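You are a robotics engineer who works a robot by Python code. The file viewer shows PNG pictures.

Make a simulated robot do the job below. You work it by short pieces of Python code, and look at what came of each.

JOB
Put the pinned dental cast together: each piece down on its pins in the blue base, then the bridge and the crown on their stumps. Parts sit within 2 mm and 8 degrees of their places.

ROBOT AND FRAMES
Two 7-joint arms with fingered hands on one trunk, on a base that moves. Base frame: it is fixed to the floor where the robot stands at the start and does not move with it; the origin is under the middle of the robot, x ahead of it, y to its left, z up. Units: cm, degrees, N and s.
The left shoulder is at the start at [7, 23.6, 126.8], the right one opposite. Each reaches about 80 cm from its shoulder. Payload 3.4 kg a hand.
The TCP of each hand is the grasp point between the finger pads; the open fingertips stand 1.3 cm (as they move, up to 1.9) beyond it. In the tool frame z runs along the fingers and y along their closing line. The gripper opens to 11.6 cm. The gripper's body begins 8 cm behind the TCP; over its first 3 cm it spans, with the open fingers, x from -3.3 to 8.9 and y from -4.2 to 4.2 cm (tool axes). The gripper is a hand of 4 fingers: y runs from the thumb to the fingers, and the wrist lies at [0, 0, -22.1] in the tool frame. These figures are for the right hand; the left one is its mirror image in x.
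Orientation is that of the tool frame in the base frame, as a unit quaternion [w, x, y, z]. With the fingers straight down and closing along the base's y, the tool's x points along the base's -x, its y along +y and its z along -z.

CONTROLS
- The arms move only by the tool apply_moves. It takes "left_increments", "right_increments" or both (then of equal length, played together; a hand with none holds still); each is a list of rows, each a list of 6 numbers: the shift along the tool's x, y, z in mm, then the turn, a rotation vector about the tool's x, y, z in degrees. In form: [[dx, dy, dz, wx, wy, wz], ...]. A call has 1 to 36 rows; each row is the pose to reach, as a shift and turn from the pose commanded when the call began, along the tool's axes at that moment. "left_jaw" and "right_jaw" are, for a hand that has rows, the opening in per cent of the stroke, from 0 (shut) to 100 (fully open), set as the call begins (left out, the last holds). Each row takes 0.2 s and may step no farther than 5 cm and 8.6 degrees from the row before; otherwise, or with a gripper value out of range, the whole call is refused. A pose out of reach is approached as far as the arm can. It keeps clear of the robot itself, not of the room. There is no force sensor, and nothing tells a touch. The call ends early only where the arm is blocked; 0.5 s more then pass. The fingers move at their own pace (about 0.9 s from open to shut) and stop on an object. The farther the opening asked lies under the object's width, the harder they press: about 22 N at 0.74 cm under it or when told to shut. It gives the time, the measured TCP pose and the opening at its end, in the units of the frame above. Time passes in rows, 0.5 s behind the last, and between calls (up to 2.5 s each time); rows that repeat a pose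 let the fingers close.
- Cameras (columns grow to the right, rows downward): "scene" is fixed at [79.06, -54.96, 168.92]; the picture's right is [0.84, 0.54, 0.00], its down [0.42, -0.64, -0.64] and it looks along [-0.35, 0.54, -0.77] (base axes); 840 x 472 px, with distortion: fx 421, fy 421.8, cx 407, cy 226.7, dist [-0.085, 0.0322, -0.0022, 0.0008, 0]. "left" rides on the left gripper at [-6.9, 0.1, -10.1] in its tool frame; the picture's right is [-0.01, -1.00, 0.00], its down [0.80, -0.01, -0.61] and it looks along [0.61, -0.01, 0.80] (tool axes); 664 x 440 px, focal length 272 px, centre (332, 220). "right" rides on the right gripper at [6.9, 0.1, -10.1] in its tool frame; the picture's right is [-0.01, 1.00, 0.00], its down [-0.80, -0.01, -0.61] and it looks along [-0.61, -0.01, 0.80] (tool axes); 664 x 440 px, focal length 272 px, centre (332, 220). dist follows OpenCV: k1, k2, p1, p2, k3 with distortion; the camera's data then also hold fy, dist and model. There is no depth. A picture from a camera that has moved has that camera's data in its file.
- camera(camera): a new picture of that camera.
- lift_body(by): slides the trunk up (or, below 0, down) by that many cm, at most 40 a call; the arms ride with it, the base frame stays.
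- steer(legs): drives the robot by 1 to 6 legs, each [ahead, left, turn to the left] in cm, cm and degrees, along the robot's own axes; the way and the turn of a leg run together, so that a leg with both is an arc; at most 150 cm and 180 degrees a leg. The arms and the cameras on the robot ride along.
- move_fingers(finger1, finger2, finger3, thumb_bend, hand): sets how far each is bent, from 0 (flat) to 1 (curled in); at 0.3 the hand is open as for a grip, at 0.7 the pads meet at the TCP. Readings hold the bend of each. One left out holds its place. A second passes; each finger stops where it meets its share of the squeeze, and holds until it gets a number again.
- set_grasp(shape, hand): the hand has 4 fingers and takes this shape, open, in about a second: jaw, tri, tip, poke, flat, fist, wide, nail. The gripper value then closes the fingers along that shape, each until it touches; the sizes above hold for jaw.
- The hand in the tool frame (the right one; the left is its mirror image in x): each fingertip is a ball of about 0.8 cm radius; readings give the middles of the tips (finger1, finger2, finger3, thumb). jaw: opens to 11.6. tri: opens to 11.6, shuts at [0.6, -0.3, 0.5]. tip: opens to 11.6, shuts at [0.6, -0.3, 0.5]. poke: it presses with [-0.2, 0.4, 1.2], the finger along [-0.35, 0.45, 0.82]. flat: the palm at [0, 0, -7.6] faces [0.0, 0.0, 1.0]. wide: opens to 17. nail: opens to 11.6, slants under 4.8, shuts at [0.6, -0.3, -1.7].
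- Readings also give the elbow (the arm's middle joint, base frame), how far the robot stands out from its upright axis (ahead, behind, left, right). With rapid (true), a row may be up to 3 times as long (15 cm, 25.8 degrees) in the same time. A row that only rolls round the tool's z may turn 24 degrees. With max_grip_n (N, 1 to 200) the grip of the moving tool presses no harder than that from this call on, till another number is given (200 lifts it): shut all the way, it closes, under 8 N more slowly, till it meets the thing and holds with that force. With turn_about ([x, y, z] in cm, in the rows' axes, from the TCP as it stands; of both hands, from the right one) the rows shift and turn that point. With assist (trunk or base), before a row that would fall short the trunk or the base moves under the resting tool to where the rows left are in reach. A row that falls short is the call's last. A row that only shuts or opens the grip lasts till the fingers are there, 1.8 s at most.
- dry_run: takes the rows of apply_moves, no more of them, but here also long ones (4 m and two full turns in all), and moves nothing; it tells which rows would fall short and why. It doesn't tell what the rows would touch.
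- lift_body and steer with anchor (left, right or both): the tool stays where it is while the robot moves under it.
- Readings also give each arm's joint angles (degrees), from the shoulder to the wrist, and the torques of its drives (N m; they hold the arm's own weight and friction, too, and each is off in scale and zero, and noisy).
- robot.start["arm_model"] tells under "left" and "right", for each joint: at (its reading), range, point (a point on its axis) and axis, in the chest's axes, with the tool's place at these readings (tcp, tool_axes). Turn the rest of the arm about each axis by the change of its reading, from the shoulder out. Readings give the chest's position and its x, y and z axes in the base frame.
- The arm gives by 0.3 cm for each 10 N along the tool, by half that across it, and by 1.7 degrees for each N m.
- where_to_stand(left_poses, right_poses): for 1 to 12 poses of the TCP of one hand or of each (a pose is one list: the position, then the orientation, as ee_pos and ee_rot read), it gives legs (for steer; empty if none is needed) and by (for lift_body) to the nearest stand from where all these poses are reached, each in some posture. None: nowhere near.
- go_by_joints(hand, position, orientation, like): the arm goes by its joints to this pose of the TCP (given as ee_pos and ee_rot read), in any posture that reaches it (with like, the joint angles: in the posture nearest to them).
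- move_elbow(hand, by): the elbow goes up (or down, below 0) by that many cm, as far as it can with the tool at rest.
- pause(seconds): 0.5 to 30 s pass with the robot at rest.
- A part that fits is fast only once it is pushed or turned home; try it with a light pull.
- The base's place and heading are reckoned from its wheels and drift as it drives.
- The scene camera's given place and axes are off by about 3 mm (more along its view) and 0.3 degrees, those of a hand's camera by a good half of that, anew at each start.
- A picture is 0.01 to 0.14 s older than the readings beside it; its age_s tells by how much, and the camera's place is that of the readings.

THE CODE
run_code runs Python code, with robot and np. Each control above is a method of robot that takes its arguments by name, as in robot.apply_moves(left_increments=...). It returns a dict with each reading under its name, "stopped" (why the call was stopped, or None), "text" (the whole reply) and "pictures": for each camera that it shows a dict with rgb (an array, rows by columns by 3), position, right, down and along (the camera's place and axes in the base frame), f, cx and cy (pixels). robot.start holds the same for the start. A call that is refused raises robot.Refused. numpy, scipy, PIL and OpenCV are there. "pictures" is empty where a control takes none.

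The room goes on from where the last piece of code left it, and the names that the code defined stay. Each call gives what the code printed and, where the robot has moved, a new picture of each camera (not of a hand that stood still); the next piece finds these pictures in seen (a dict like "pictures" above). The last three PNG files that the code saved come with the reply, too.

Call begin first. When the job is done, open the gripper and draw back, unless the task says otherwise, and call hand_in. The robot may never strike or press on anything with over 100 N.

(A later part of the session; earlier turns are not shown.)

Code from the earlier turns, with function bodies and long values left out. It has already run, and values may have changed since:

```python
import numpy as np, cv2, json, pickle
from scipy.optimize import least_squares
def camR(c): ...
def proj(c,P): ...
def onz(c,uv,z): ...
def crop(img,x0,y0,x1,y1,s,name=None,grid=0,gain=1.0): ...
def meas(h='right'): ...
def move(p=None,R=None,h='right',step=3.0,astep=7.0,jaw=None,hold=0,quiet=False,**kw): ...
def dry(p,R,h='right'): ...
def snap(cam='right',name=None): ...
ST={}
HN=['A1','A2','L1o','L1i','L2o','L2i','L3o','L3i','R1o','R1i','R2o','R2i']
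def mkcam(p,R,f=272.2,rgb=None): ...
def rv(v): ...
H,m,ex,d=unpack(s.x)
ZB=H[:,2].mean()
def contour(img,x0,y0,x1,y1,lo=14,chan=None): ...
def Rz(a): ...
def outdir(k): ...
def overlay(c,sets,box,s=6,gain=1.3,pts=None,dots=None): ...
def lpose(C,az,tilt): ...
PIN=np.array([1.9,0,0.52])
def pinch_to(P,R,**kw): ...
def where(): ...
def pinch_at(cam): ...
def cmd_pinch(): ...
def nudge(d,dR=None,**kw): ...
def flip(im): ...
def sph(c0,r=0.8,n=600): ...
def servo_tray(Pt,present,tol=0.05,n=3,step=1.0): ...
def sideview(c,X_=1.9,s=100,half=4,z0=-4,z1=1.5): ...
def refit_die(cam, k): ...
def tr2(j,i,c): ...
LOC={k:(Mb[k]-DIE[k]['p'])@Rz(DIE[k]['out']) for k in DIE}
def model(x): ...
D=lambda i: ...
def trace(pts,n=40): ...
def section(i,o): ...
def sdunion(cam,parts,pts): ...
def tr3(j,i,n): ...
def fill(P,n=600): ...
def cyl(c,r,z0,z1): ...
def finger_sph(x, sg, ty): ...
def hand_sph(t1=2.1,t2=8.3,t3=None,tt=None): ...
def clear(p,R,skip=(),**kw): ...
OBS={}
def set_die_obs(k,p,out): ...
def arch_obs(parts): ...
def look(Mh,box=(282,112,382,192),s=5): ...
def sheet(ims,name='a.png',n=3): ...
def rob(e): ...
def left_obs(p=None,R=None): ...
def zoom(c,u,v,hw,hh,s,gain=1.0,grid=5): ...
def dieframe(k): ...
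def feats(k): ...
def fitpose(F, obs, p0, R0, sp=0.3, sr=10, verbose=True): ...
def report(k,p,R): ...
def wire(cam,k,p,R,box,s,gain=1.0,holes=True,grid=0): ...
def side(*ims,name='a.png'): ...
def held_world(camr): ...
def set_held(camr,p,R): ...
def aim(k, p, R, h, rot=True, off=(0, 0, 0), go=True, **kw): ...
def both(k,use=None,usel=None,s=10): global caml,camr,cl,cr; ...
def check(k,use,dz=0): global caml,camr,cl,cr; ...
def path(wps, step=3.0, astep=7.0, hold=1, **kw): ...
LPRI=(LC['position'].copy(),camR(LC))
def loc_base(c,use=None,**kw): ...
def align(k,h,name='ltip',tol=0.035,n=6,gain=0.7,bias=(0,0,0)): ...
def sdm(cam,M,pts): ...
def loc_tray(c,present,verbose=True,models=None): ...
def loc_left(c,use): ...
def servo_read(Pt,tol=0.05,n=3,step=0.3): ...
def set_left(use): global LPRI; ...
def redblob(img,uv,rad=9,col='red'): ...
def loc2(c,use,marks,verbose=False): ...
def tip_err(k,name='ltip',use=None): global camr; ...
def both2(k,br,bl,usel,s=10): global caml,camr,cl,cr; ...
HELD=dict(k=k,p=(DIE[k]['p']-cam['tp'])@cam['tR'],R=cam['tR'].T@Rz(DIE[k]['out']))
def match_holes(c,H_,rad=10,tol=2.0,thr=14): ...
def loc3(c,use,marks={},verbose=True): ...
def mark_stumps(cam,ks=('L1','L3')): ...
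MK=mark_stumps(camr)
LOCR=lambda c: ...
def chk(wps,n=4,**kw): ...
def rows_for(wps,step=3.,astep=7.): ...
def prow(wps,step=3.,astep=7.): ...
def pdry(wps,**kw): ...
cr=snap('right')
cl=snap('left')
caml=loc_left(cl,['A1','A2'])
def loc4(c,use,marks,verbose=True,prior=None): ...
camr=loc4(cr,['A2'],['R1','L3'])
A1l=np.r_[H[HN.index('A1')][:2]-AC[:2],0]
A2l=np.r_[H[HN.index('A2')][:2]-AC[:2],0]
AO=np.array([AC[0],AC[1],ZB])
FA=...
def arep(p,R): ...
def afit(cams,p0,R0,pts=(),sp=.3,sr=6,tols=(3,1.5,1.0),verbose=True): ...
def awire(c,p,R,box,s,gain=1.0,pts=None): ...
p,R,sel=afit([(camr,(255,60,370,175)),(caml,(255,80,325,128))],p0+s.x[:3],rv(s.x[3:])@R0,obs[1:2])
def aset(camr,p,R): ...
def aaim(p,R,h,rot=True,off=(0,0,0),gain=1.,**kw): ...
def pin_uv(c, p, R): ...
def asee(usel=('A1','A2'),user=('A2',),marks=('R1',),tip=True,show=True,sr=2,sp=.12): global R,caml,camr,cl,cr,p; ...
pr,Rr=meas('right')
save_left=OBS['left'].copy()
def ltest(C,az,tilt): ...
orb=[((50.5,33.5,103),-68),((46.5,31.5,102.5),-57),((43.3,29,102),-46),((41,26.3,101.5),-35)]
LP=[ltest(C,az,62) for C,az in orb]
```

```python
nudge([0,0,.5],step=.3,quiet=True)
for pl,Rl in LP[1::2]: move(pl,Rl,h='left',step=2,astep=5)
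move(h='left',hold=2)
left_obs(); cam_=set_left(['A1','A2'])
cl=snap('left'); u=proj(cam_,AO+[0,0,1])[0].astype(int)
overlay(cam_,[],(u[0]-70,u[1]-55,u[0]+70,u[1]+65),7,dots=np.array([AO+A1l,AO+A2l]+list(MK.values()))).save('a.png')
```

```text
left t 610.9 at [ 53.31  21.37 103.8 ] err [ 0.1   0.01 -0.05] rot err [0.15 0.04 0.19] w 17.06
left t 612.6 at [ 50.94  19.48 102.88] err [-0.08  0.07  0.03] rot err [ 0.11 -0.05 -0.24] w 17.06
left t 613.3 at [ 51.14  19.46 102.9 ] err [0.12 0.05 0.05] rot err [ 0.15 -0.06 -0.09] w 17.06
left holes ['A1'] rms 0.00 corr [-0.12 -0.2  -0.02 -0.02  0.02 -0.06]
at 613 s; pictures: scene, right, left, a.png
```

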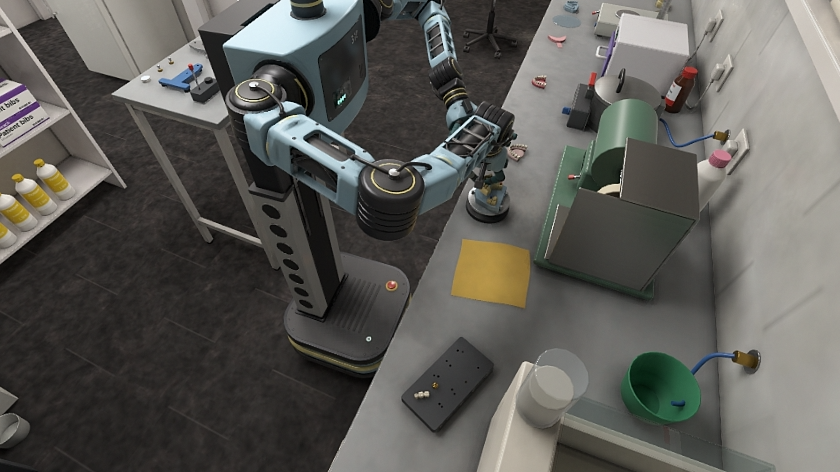

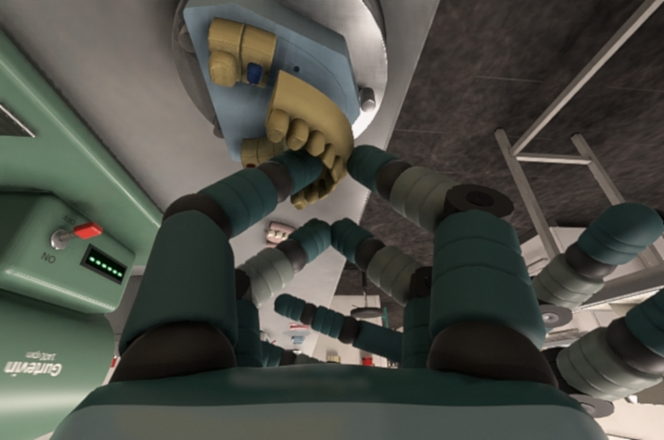

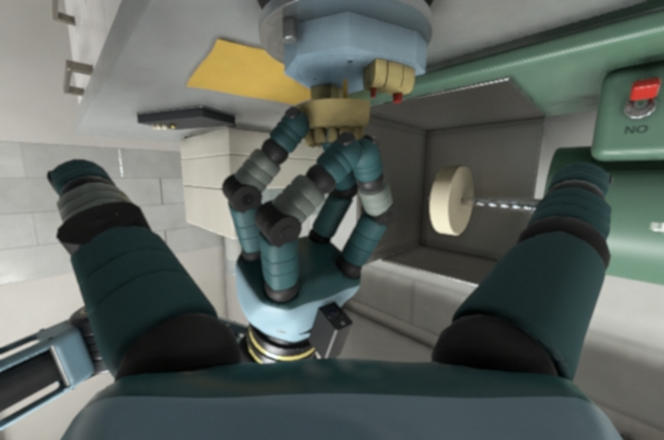

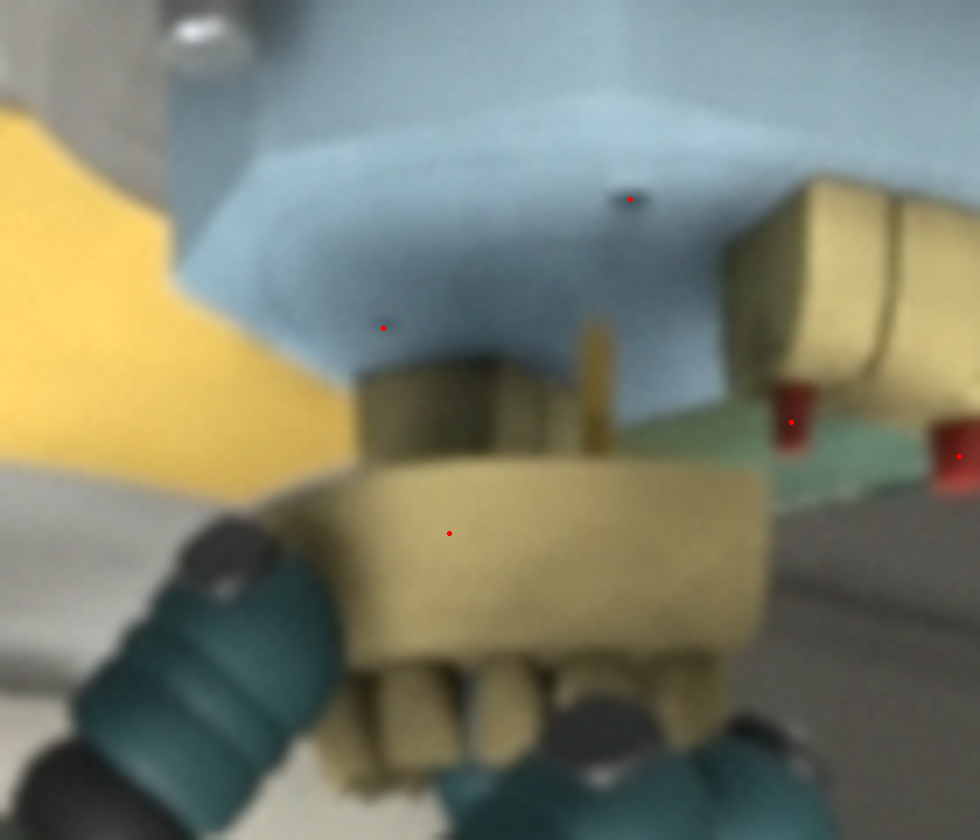

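```python
def reloc_left(cl,use,marks,prior=None,sp=.15,sr=.25,thr=3):
    global LPRI
    p0,R0=prior or LPRI; mk=lambda x: mkcam(p0+x[:3],rv(x[3:])@R0,272.2,cl['rgb']); x=np.zeros(6); idx=np.array([HN.index(u) for u in use],int)
    ob=match_holes(mk(x),H[idx],rad=2.0,tol=1.5,thr=thr) if len(idx) else {}; P=[H[idx[i]] for i in ob]; U=[ob[i] for i in ob]; W=[.15]*len(P)
    for s_ in marks:
        col='blue' if s_=='R1' else 'red'; uv=redblob(cl['rgb'],proj(mk(x),MK[s_])[0],8,col)
        if uv is not None: P.append(MK[s_]);U.append(uv);W.append(.4)
    s=least_squares(lambda x:np.r_[rob(((proj(mk(x),np.array(P))-np.array(U))/np.array(W)[:,None]).ravel()),x[:3]/sp,x[3:]/sr],x)
    print('left',[use[i] for i in ob],s.x.round(2),s.fun[:-6].round(1)); c=mk(s.x); LPRI=(c['position'].copy(),camR(c)); return c
caml=reloc_left(cl,['A1','A2'],['L1','L3'])
asee(marks=('R1',),sp=.15)
print(pin_uv(caml,p,R).round(1))
```

```text
left ['A1', 'A2'] [ 0.05 -0.04 -0.07 -0.22 -0.12  0.08] [ 0.3 -2.   0.3  1.4 -1.   1.9 -1.2 -0.5]
loc4 ['A2'] 2 [-0.06 -0.01  0.04  0.01  0.04 -0.02] [ 0.4  0.4 -1.1 -1.5]
left holes ['A1'] corr [-0.    0.   -0.01  0.01  0.01  0.  ]
tip px 344.74 78.02 pred [345.61  78.33]
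n [153, 1] dx [ 0.01 -0.02 -0.03 -1.07  0.47 -0.01  0.04  0.29] sd [0.01 0.02 0.02 0.55 0.58 0.41 0.12 0.15]
rot [-1.5  0.7 -0.5] ltip [-0.181 -0.176  0.865] stip [-0.206 -0.175  1.339] org [-0.181 -0.147  2.222]
[[ 73.    2.  349.5]
 [ 74.    1.  346.8]
 [ 75.    2.5 349. ]
 [ 76.   21.  345.3]
 [ 77.   71.5 344.8]
 [ 78.  156.5 344.7]
 [ 79.  248.  344.7]
 [ 80.  341.8 344.8]
 [ 81.  411.5 344.8]
 [ 82.  445.8 344.8]
 [ 83.  445.  344.7]
 [ 84.  450.  344.7]
 [ 85.  454.  344.6]
 [ 86.  445.5 344.4]
 [ 87.  433.2 344.3]
 [ 88.  410.  344. ]
 [ 89.  396.  343.7]]
at 613 s; pictures: a.png
```

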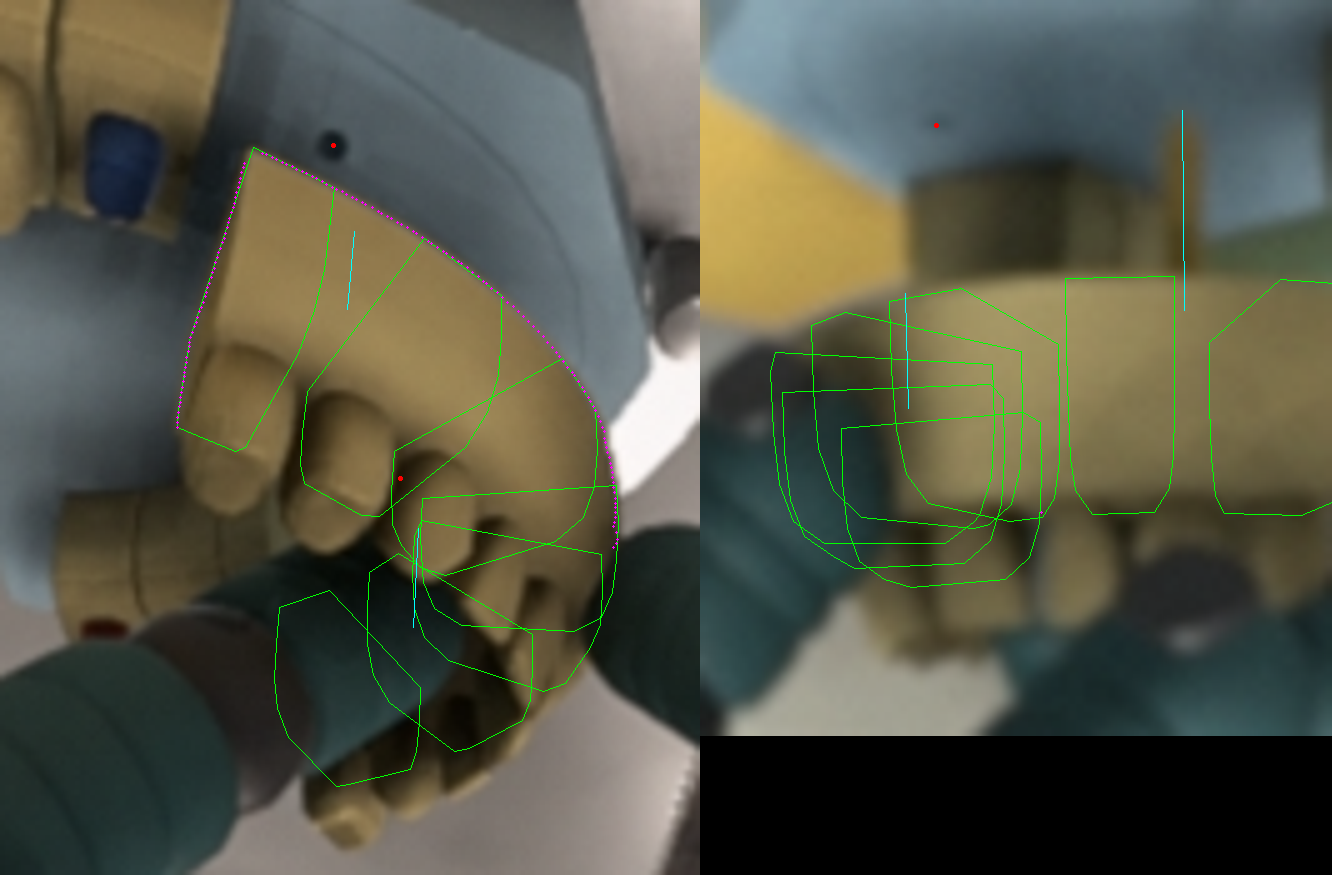

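```python
nudge([.15,.17,-.6],rv([.6,-.3,.4]),step=.25,hold=2,quiet=True)
def asee2(tip=True,sr=.7,sp=.1,user=('A2',),marks=('R1',),show=True):
    global cr,cl,camr,caml,p,R
    cr=snap('right'); cl=snap('left'); camr=loc4(cr,list(user),marks); caml=mkcam(*LPRI,272.2,cl['rgb']); p,R=held_world(camr); pts=[]
    o=pin_uv(caml,p,R)
    if tip:
        full=np.median(o[-8:-3,1]); i=np.argmax(o[:,1]>0.35*full); vt=np.interp(.35*full,o[i-1:i+1,1],o[i-1:i+1,0]); ut=o[i+1:i+6,2].mean()
        print('tip px',round(ut,2),round(vt,2),'pred',proj(caml,p+R@FA['ltip'])[0].round(2),'hole',proj(caml,AO+A1l)[0].round(2)); pts=[(caml,'ltip',np.array([ut,vt-.3]),(.15,.5))]
    ul=proj(caml,p+[0,0,.6])[0].astype(int); bl=(ul[0]-38,ul[1]-30,ul[0]+48,ul[1]+22)
    p,R,sel=afit([(camr,(255,60,370,175)),(caml,bl)],p,R,pts,sp=sp,sr=sr,tols=(2,1.)); arep(p,R); aset(camr,p,R)
    if show: side(awire(camr,p,R,(230,40,370,215),4,pts=sel[0]),awire(caml,p,R,(bl[0]-3,bl[1]-15,bl[2]+12,bl[3]+15),8,1.1,pts=sel[1]),name='a.png')
asee2(user=())
```

```text
loc4 [] 1 [ 0.03  0.02  0.01 -0.   -0.    0.01] [-0.1  0. ]
tip px 348.33 69.06 pred [348.18  68.22] hole [349.53  60.63]
n [148, 40] dx [-0.    0.    0.    0.18 -0.38 -0.1   0.13  0.3 ] sd [0.01 0.01 0.01 0.32 0.41 0.29 0.11 0.12]
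rot [-0.9 -0.4 -0.1] ltip [-0.025 -0.049  0.391] stip [-0.033 -0.044  0.856] org [-0.036 -0.028  1.743]
at 614 s; pictures: scene, right, a.png
```

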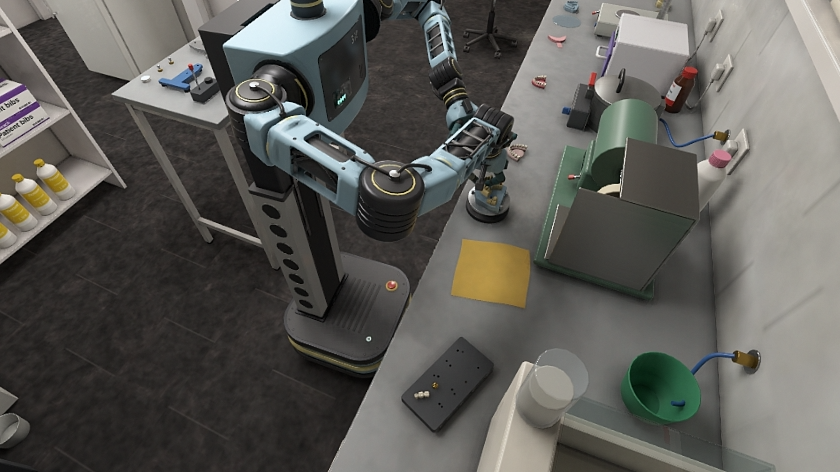

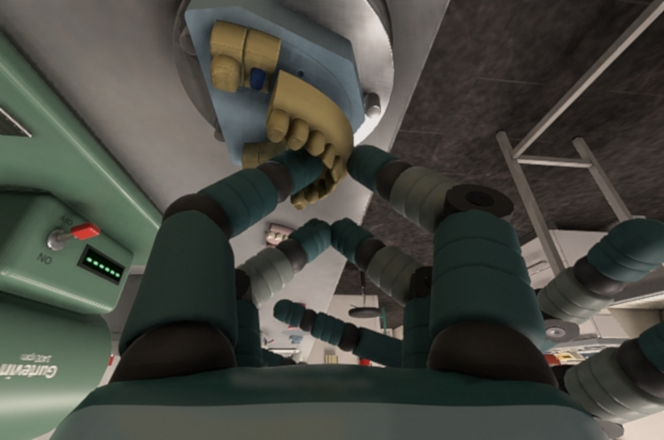

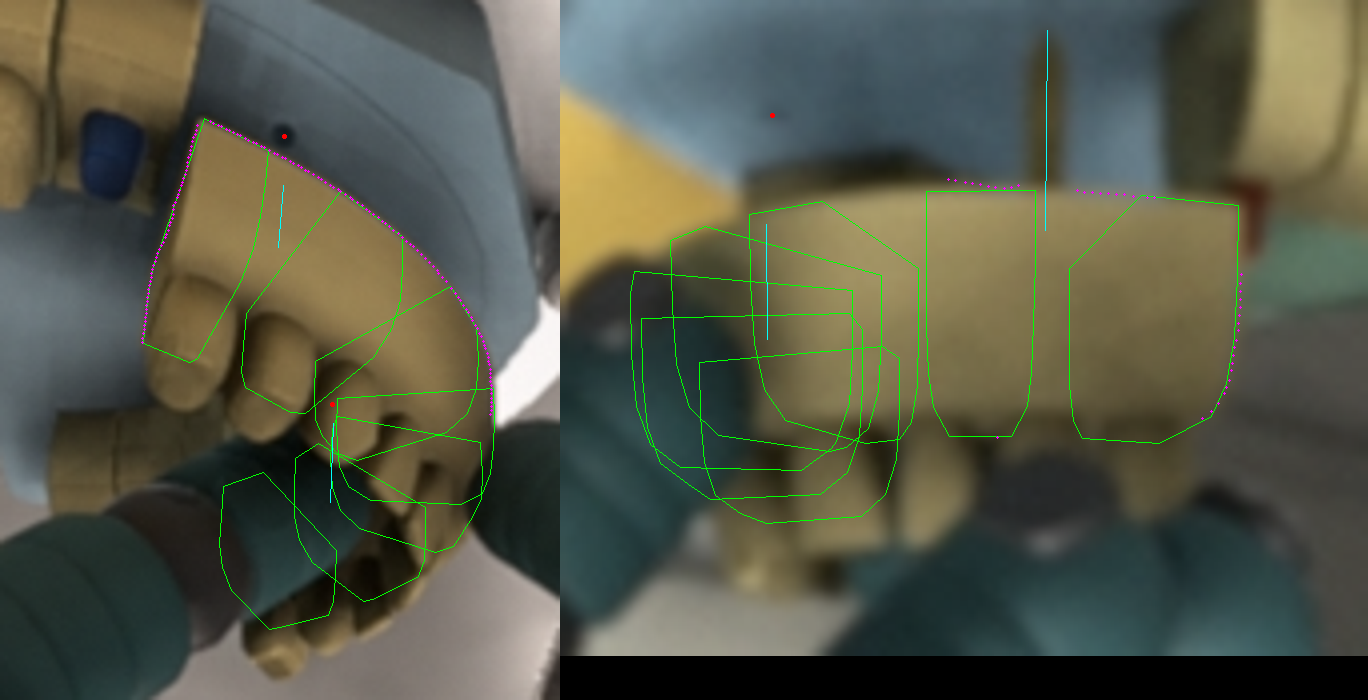

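```python
nudge([.0,.04,-.27],step=.14,hold=2,quiet=True)
asee2(user=())
crop(cl['rgb'],320,45,400,105,12,grid=5,gain=1.2).save('b.png')
```

```text
loc4 [] 1 [ 0.01 -0.01 -0.01 -0.    0.   -0.  ] [-0. -0.]
tip px 348.24 62.16 pred [348.27  61.03] hole [349.53  60.63]
n [139, 79] dx [ 0.01 -0.02  0.03 -0.25 -0.27 -0.48  0.24  0.26] sd [0.01 0.01 0.01 0.3  0.37 0.28 0.1  0.1 ]
rot [-1.2 -0.6 -0.5] ltip [ 0.032 -0.103  0.021] stip [-0.005 -0.105  0.505] org [ 0.001 -0.081  1.383]
at 616 s; pictures: scene, right, a.png, b.png
```

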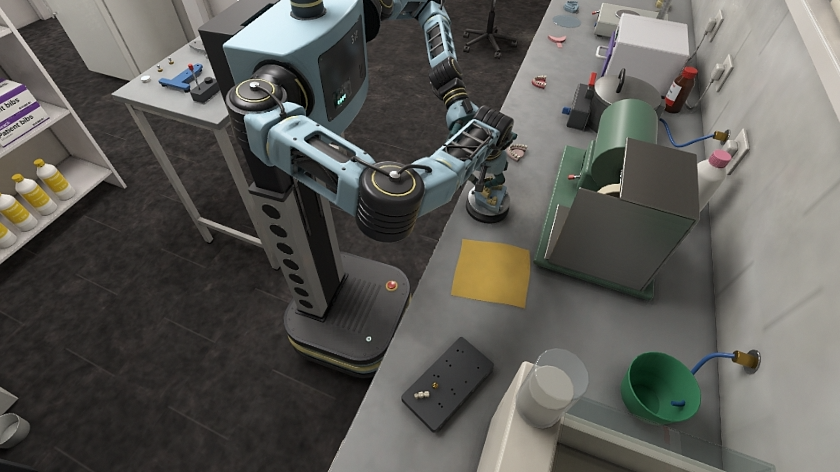

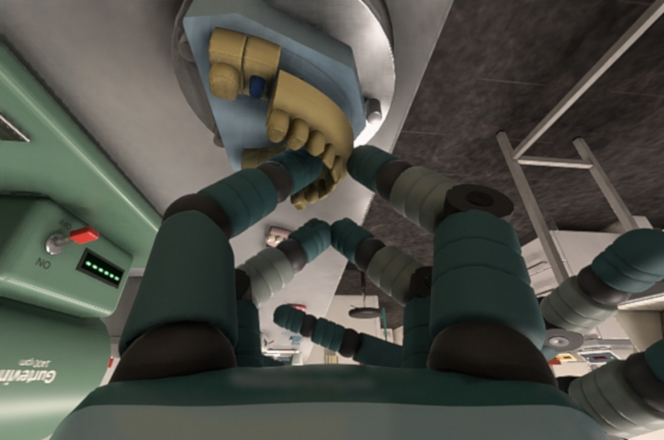

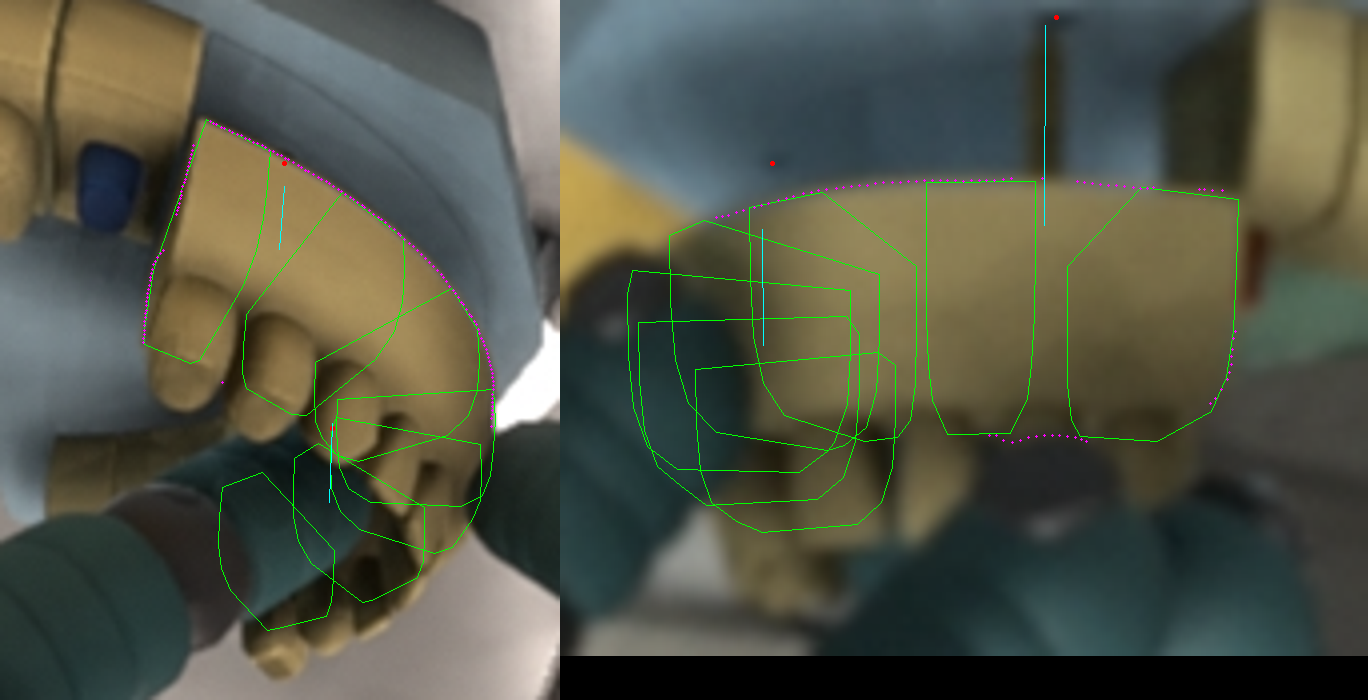

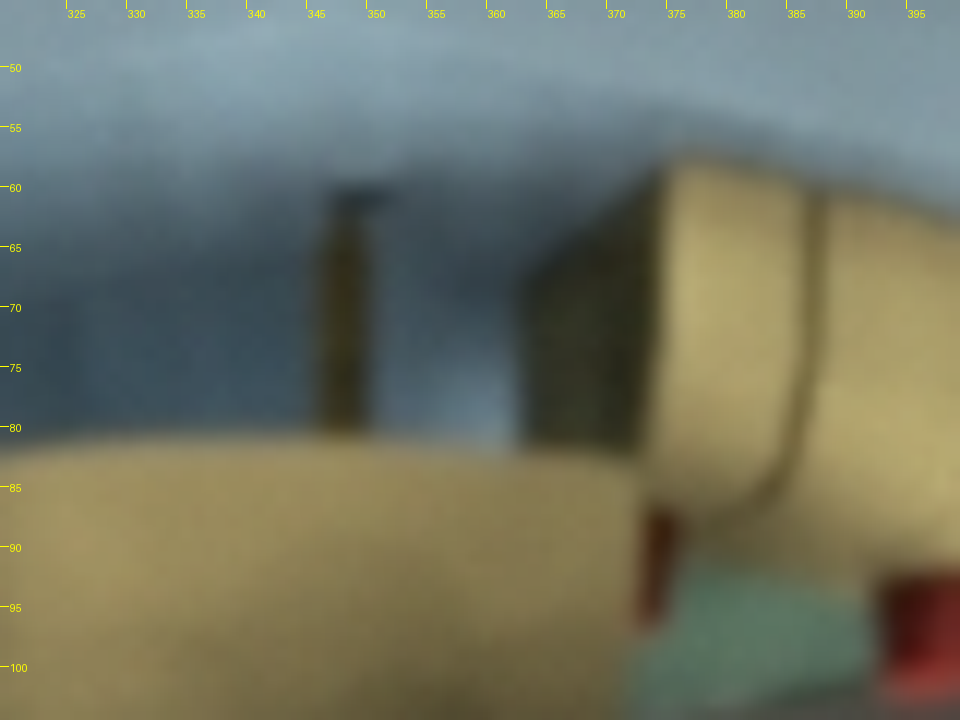

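```python
nudge([-.02,.10,.0],rv([.5,.3,.3]),step=.14,hold=2,quiet=True)
asee2(user=())
crop(cl['rgb'],320,45,400,105,12,grid=5,gain=1.2).save('b.png')
```

```text
loc4 [] 1 [-0.   -0.03 -0.03  0.    0.   -0.01] [ 0.  -0.1]
tip px 349.64 61.27 pred [350.07  60.74] hole [349.53  60.63]
n [138, 80] dx [ 0.   -0.03  0.03 -0.15 -0.21 -0.11  0.15  0.34] sd [0.01 0.01 0.01 0.31 0.39 0.29 0.11 0.11]
rot [-0.9 -0.3 -0.7] ltip [-0.018  0.023  0.052] stip [-0.062  0.016  0.512] org [-0.046  0.037  1.402]
at 616 s; pictures: scene, a.png, b.png
```

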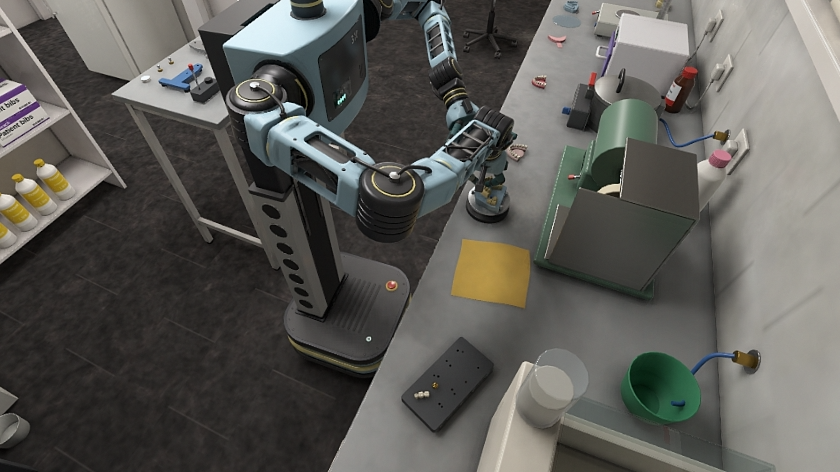

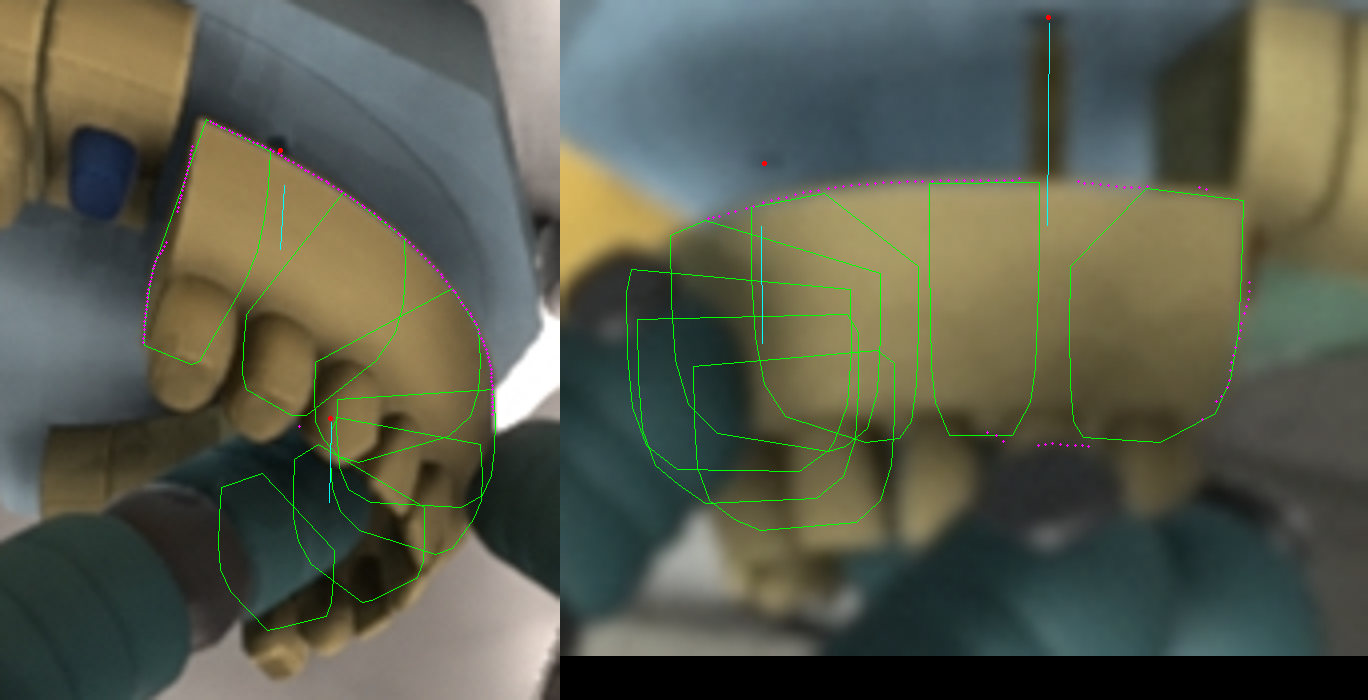

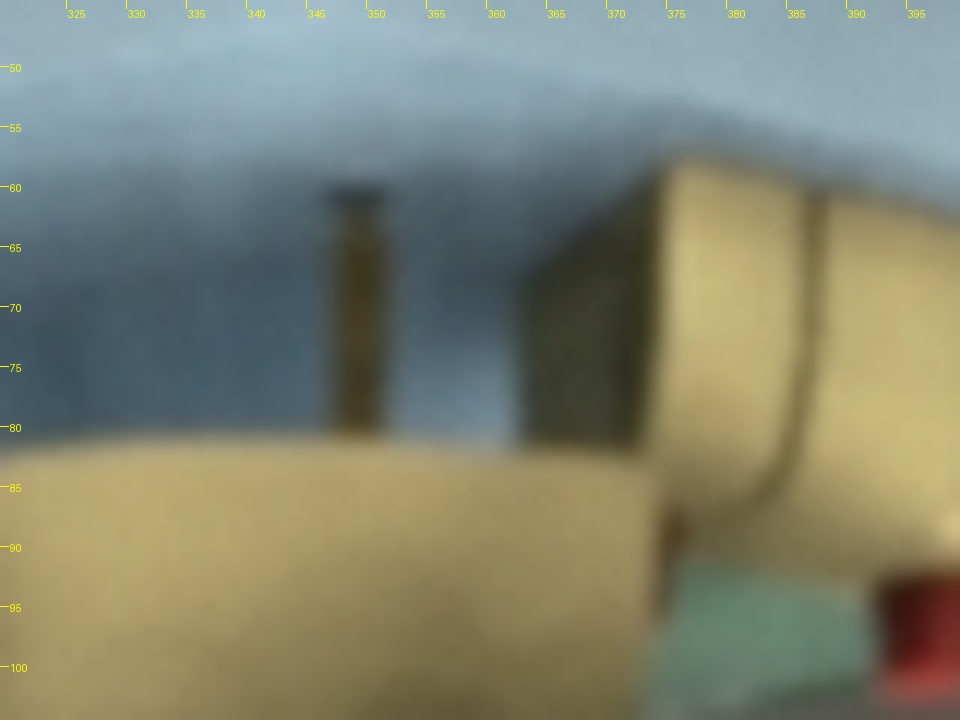

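```python
nudge([.02,-.01,-.33],rv([0,0,.3]),step=.11,hold=2,quiet=True)
asee2(tip=False,user=())
crop(cl['rgb'],300,45,400,105,12,grid=5,gain=1.2).save('b.png')
```

```text
loc4 [] 1 [ 0.02  0.03  0.03 -0.   -0.    0.01] [-0.1  0.1]
n [141, 39] dx [ 0.01  0.    0.02  0.97  0.69 -1.41 -0.01  0.18] sd [0.01 0.02 0.01 0.49 0.44 0.31 0.11 0.13]
rot [ 0.5 -0.  -1.7] ltip [ 0.03   0.103 -0.228] stip [-0.076  0.064  0.144] org [-0.023  0.074  1.078]
at 618 s; pictures: scene, right, a.png, b.png
```

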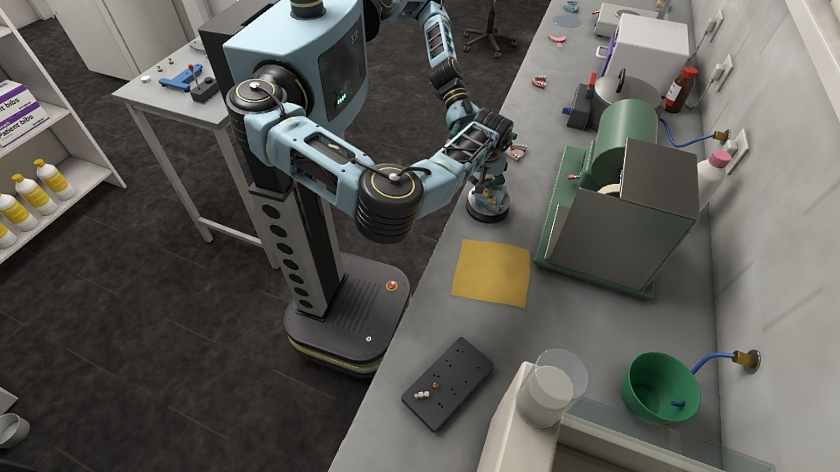

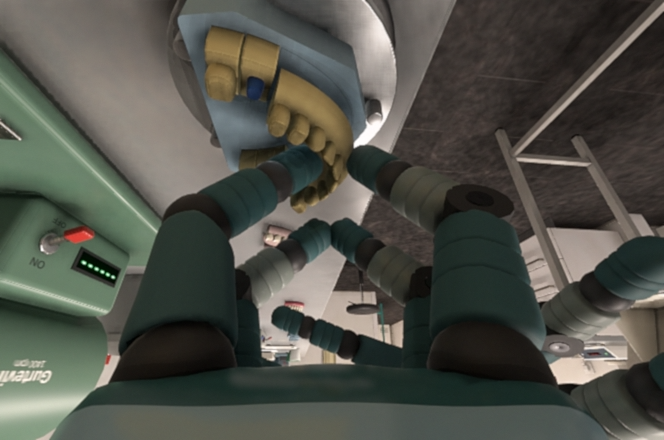

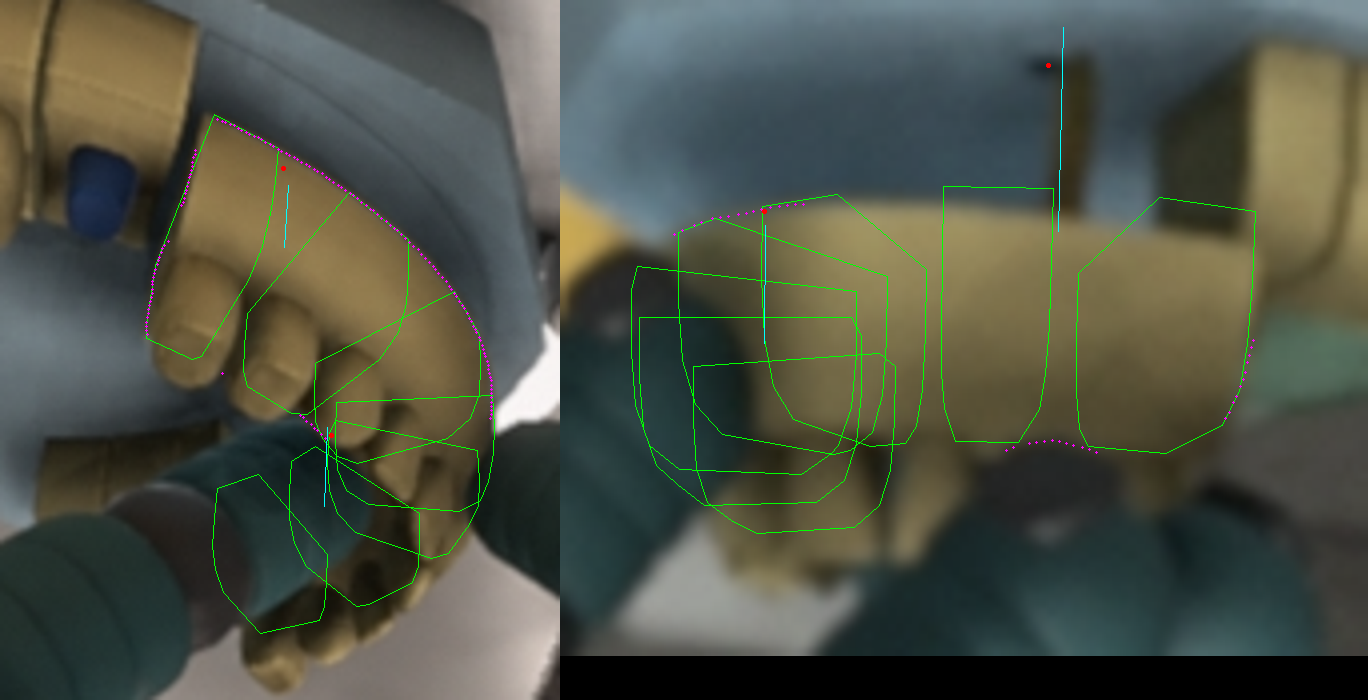

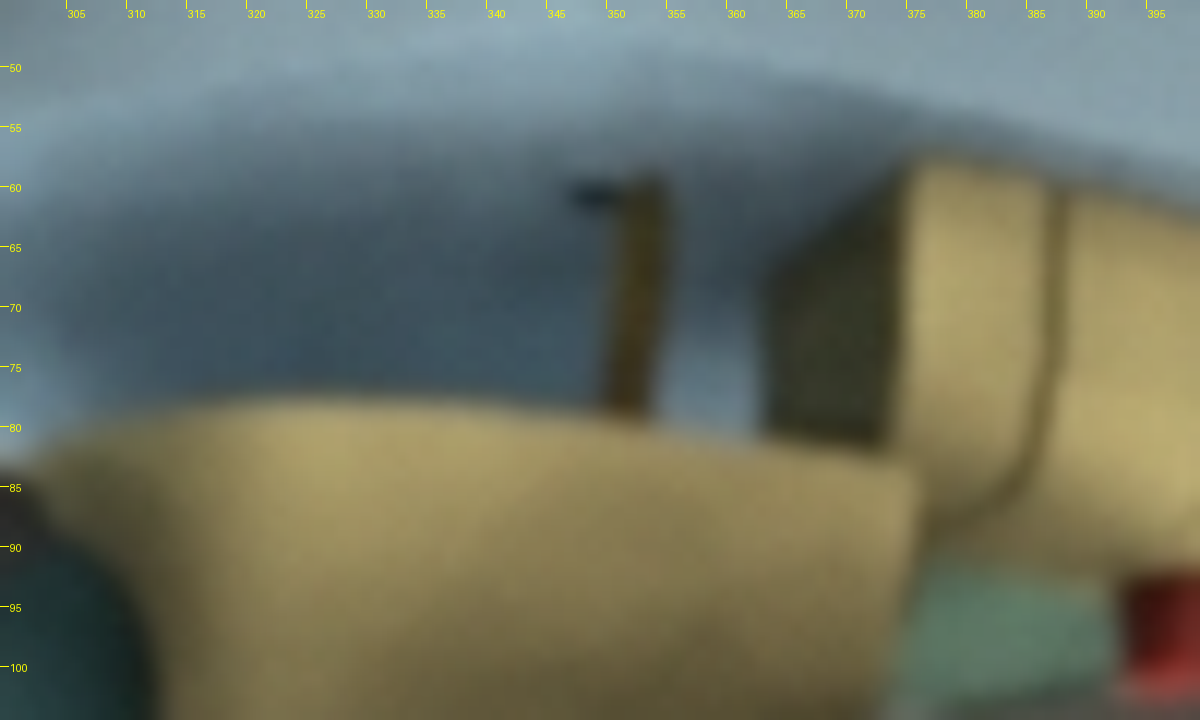

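```python
cl_miss=cl; 
print('tip on base',onz(caml,np.array([353.3,58.8]),ZB)-AO-A1l)
nudge([0,0,1.3],step=.3,hold=2,quiet=True)
cr=snap('right'); cl=snap('left'); camr=loc4(cr,['A2'],['R1']); caml=loc_left(cl,['A1','A2']); p,R=held_world(camr)
pc=pinch_at(camr); dR=rv(camr['tR'][:,1]*-6)
for sg in(1,-1):
    dR=rv(camr['tR'][:,1]*6*sg); print(sg,proj(caml,pc+dR@(p+R@FA['ltip']-pc)))
side(awire(camr,p,R,(200,10,370,215),4),awire(caml,p,R,(295,50,395,150),7,1.1),name='a.png')
crop(cl['rgb'],300,50,400,130,11,grid=5,gain=1.2).save('b.png')
```

```text
tip on base [-0.096  0.298  0.   ]
loc4 ['A2'] 2 [ 0.   -0.04  0.    0.01  0.03 -0.02] [ 0.2  0.3 -0.5 -1.4]
left holes ['A1', 'A2'] corr [-0.04  0.04  0.   -0.05 -0.01 -0.02]
1 [[347.643  81.832]]
-1 [[353.733  85.912]]
at 619 s; pictures: scene, right, a.png, b.png
```

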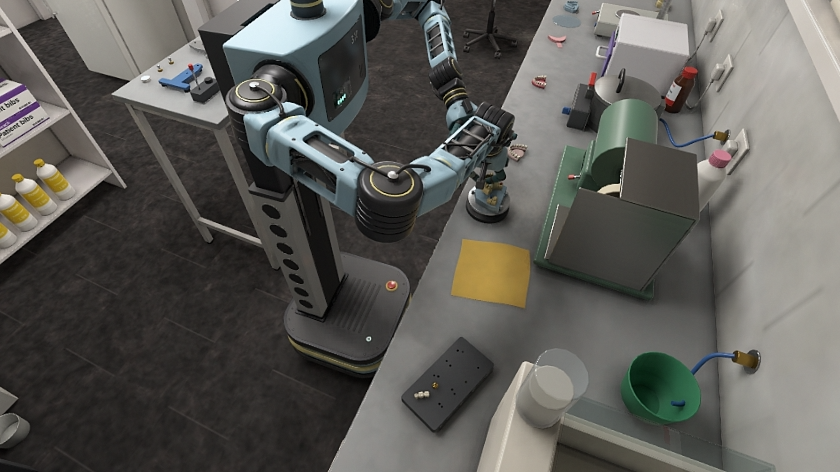

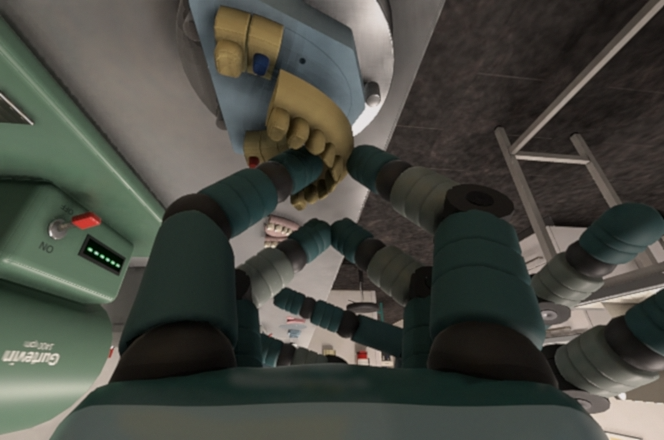

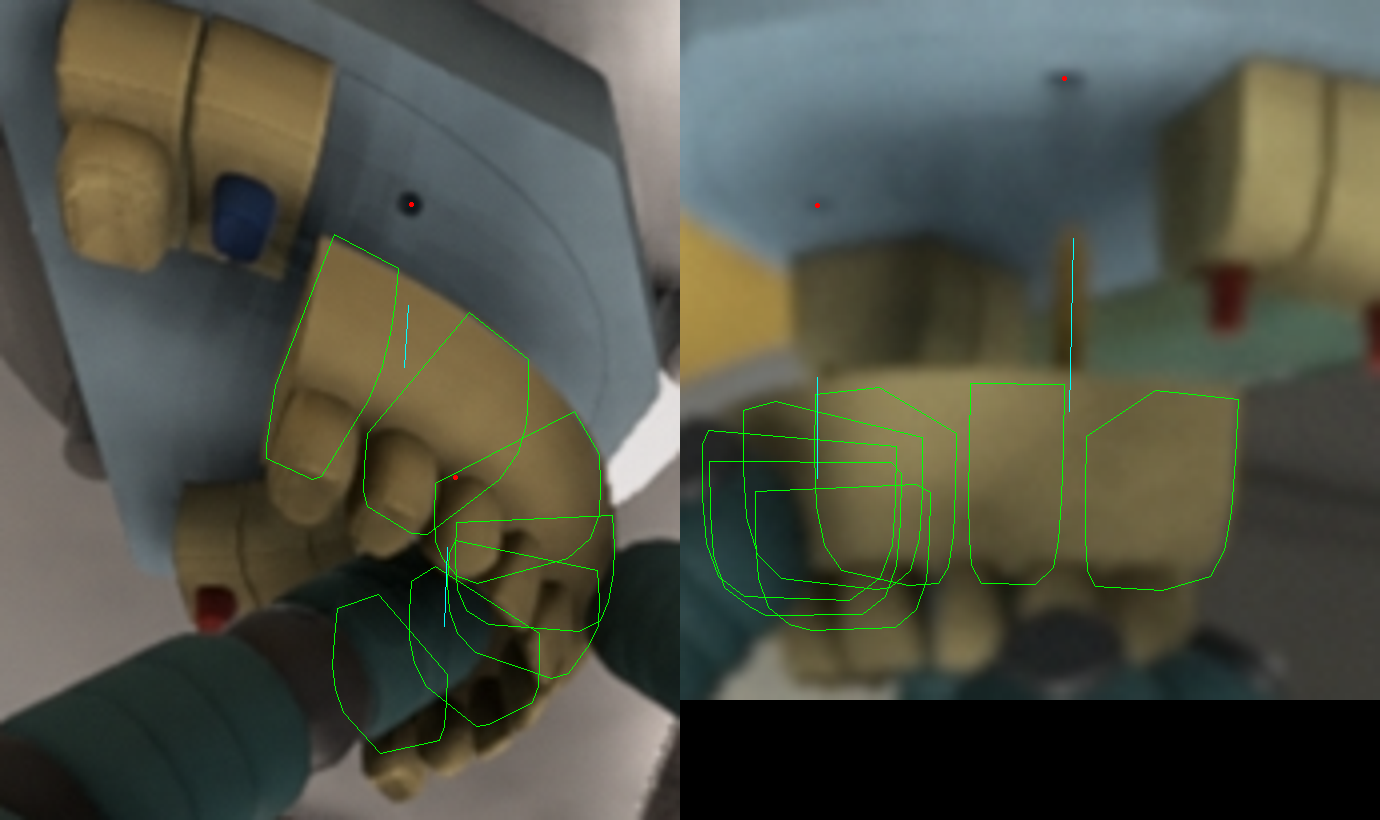

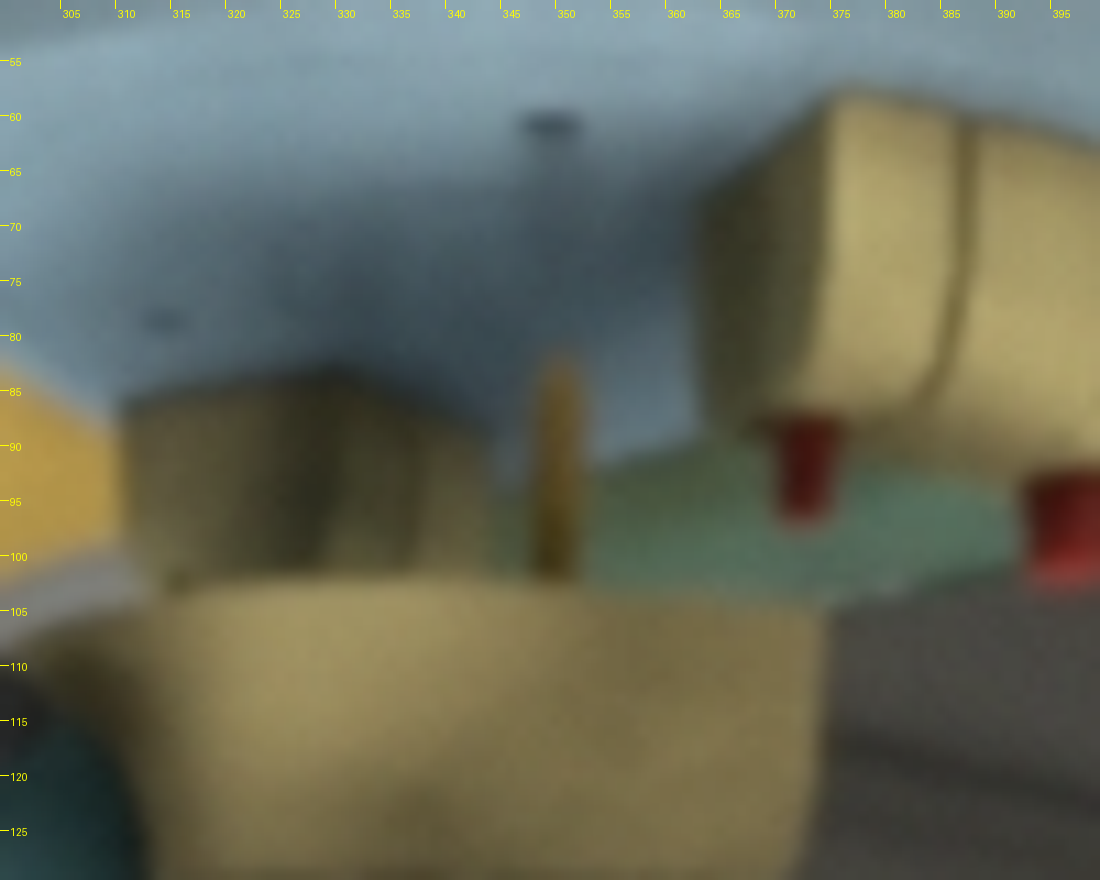

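```python
camr=loc4(cr,['A2'],['L3']); 
def dworld(k): return LOC[k]@Rz(outdir(k)).T+dieframe(k)[0]
ct=contour(cr['rgb'],190,2,300,90); DM={}; pts_=[]
for k in('R1','R2'):
    M=dworld(k); x=np.zeros(4)
    for tol in(2.5,1.2):
        mk=lambda x:[(M-M.mean(0))@Rz(x[3]).T+M.mean(0)+x[:3]]
        sd,nn=sdm(camr,mk(x),ct); ok=(np.abs(sd)<tol)&((nn*ct[:,2:]).sum(1)>.9)
        s=least_squares(lambda x:np.r_[rob(sdm(camr,mk(x),ct[ok])[0]/.3),x[:3]/.05,x[3]/1],x,x_scale=.1); x=s.x
    print(k,ok.sum(),x.round(3),np.abs(s.fun).mean().round(2)); DM[k]=mk(x); pts_.append(ct[ok])
overlay(camr,DM['R1']+DM['R2'],(195,0,320,95),8,gain=1.1,pts=np.vstack(pts_),dots=np.array([AO+A2l,MK['R1']])).save('b.png')
c_=loc_tray(cr,['R1','R2'],models=DM); print(c_['position']-camr['position'],proj(c_,AO+A2l)-proj(camr,AO+A2l))
p,R=held_world(camr)
o=pin_uv(caml,p,R); print(o.round(1))
```

```text
loc4 ['A2'] 2 [-0.01 -0.04 -0.    0.01 -0.02  0.06] [-0.2 -0.2  1.9  0.7]
R1 83 [ 0.02   0.052 -0.043 -1.169] 0.38
R2 63 [ 0.015  0.075 -0.017 -0.254] 0.76
tray loc {'R1': 83, 'R2': 61} corr [-0.   -0.03 -0.01 -0.01  0.01 -0.  ]
[-0.002  0.006 -0.001] [[ 0.022 -0.059]]
[[ 79.    5.5 349.4]
 [ 80.   26.  350.3]
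 [ 81.   70.2 350.4]
 [ 82.  146.  350.4]
 [ 83.  225.  350.4]
 [ 84.  312.5 350.4]
 [ 85.  369.  350.5]
 [ 86.  396.2 350.5]
 [ 87.  403.8 350.4]
 [ 88.  395.2 350.3]
 [ 89.  383.  350.3]
 [ 90.  349.5 350.3]
 [ 91.  324.  350.5]
 [ 92.  295.5 350.8]
 [ 93.  266.  350.9]
 [ 94.  239.  350.9]
 [ 95.  204.2 350.6]]
at 619 s; pictures: b.png
```

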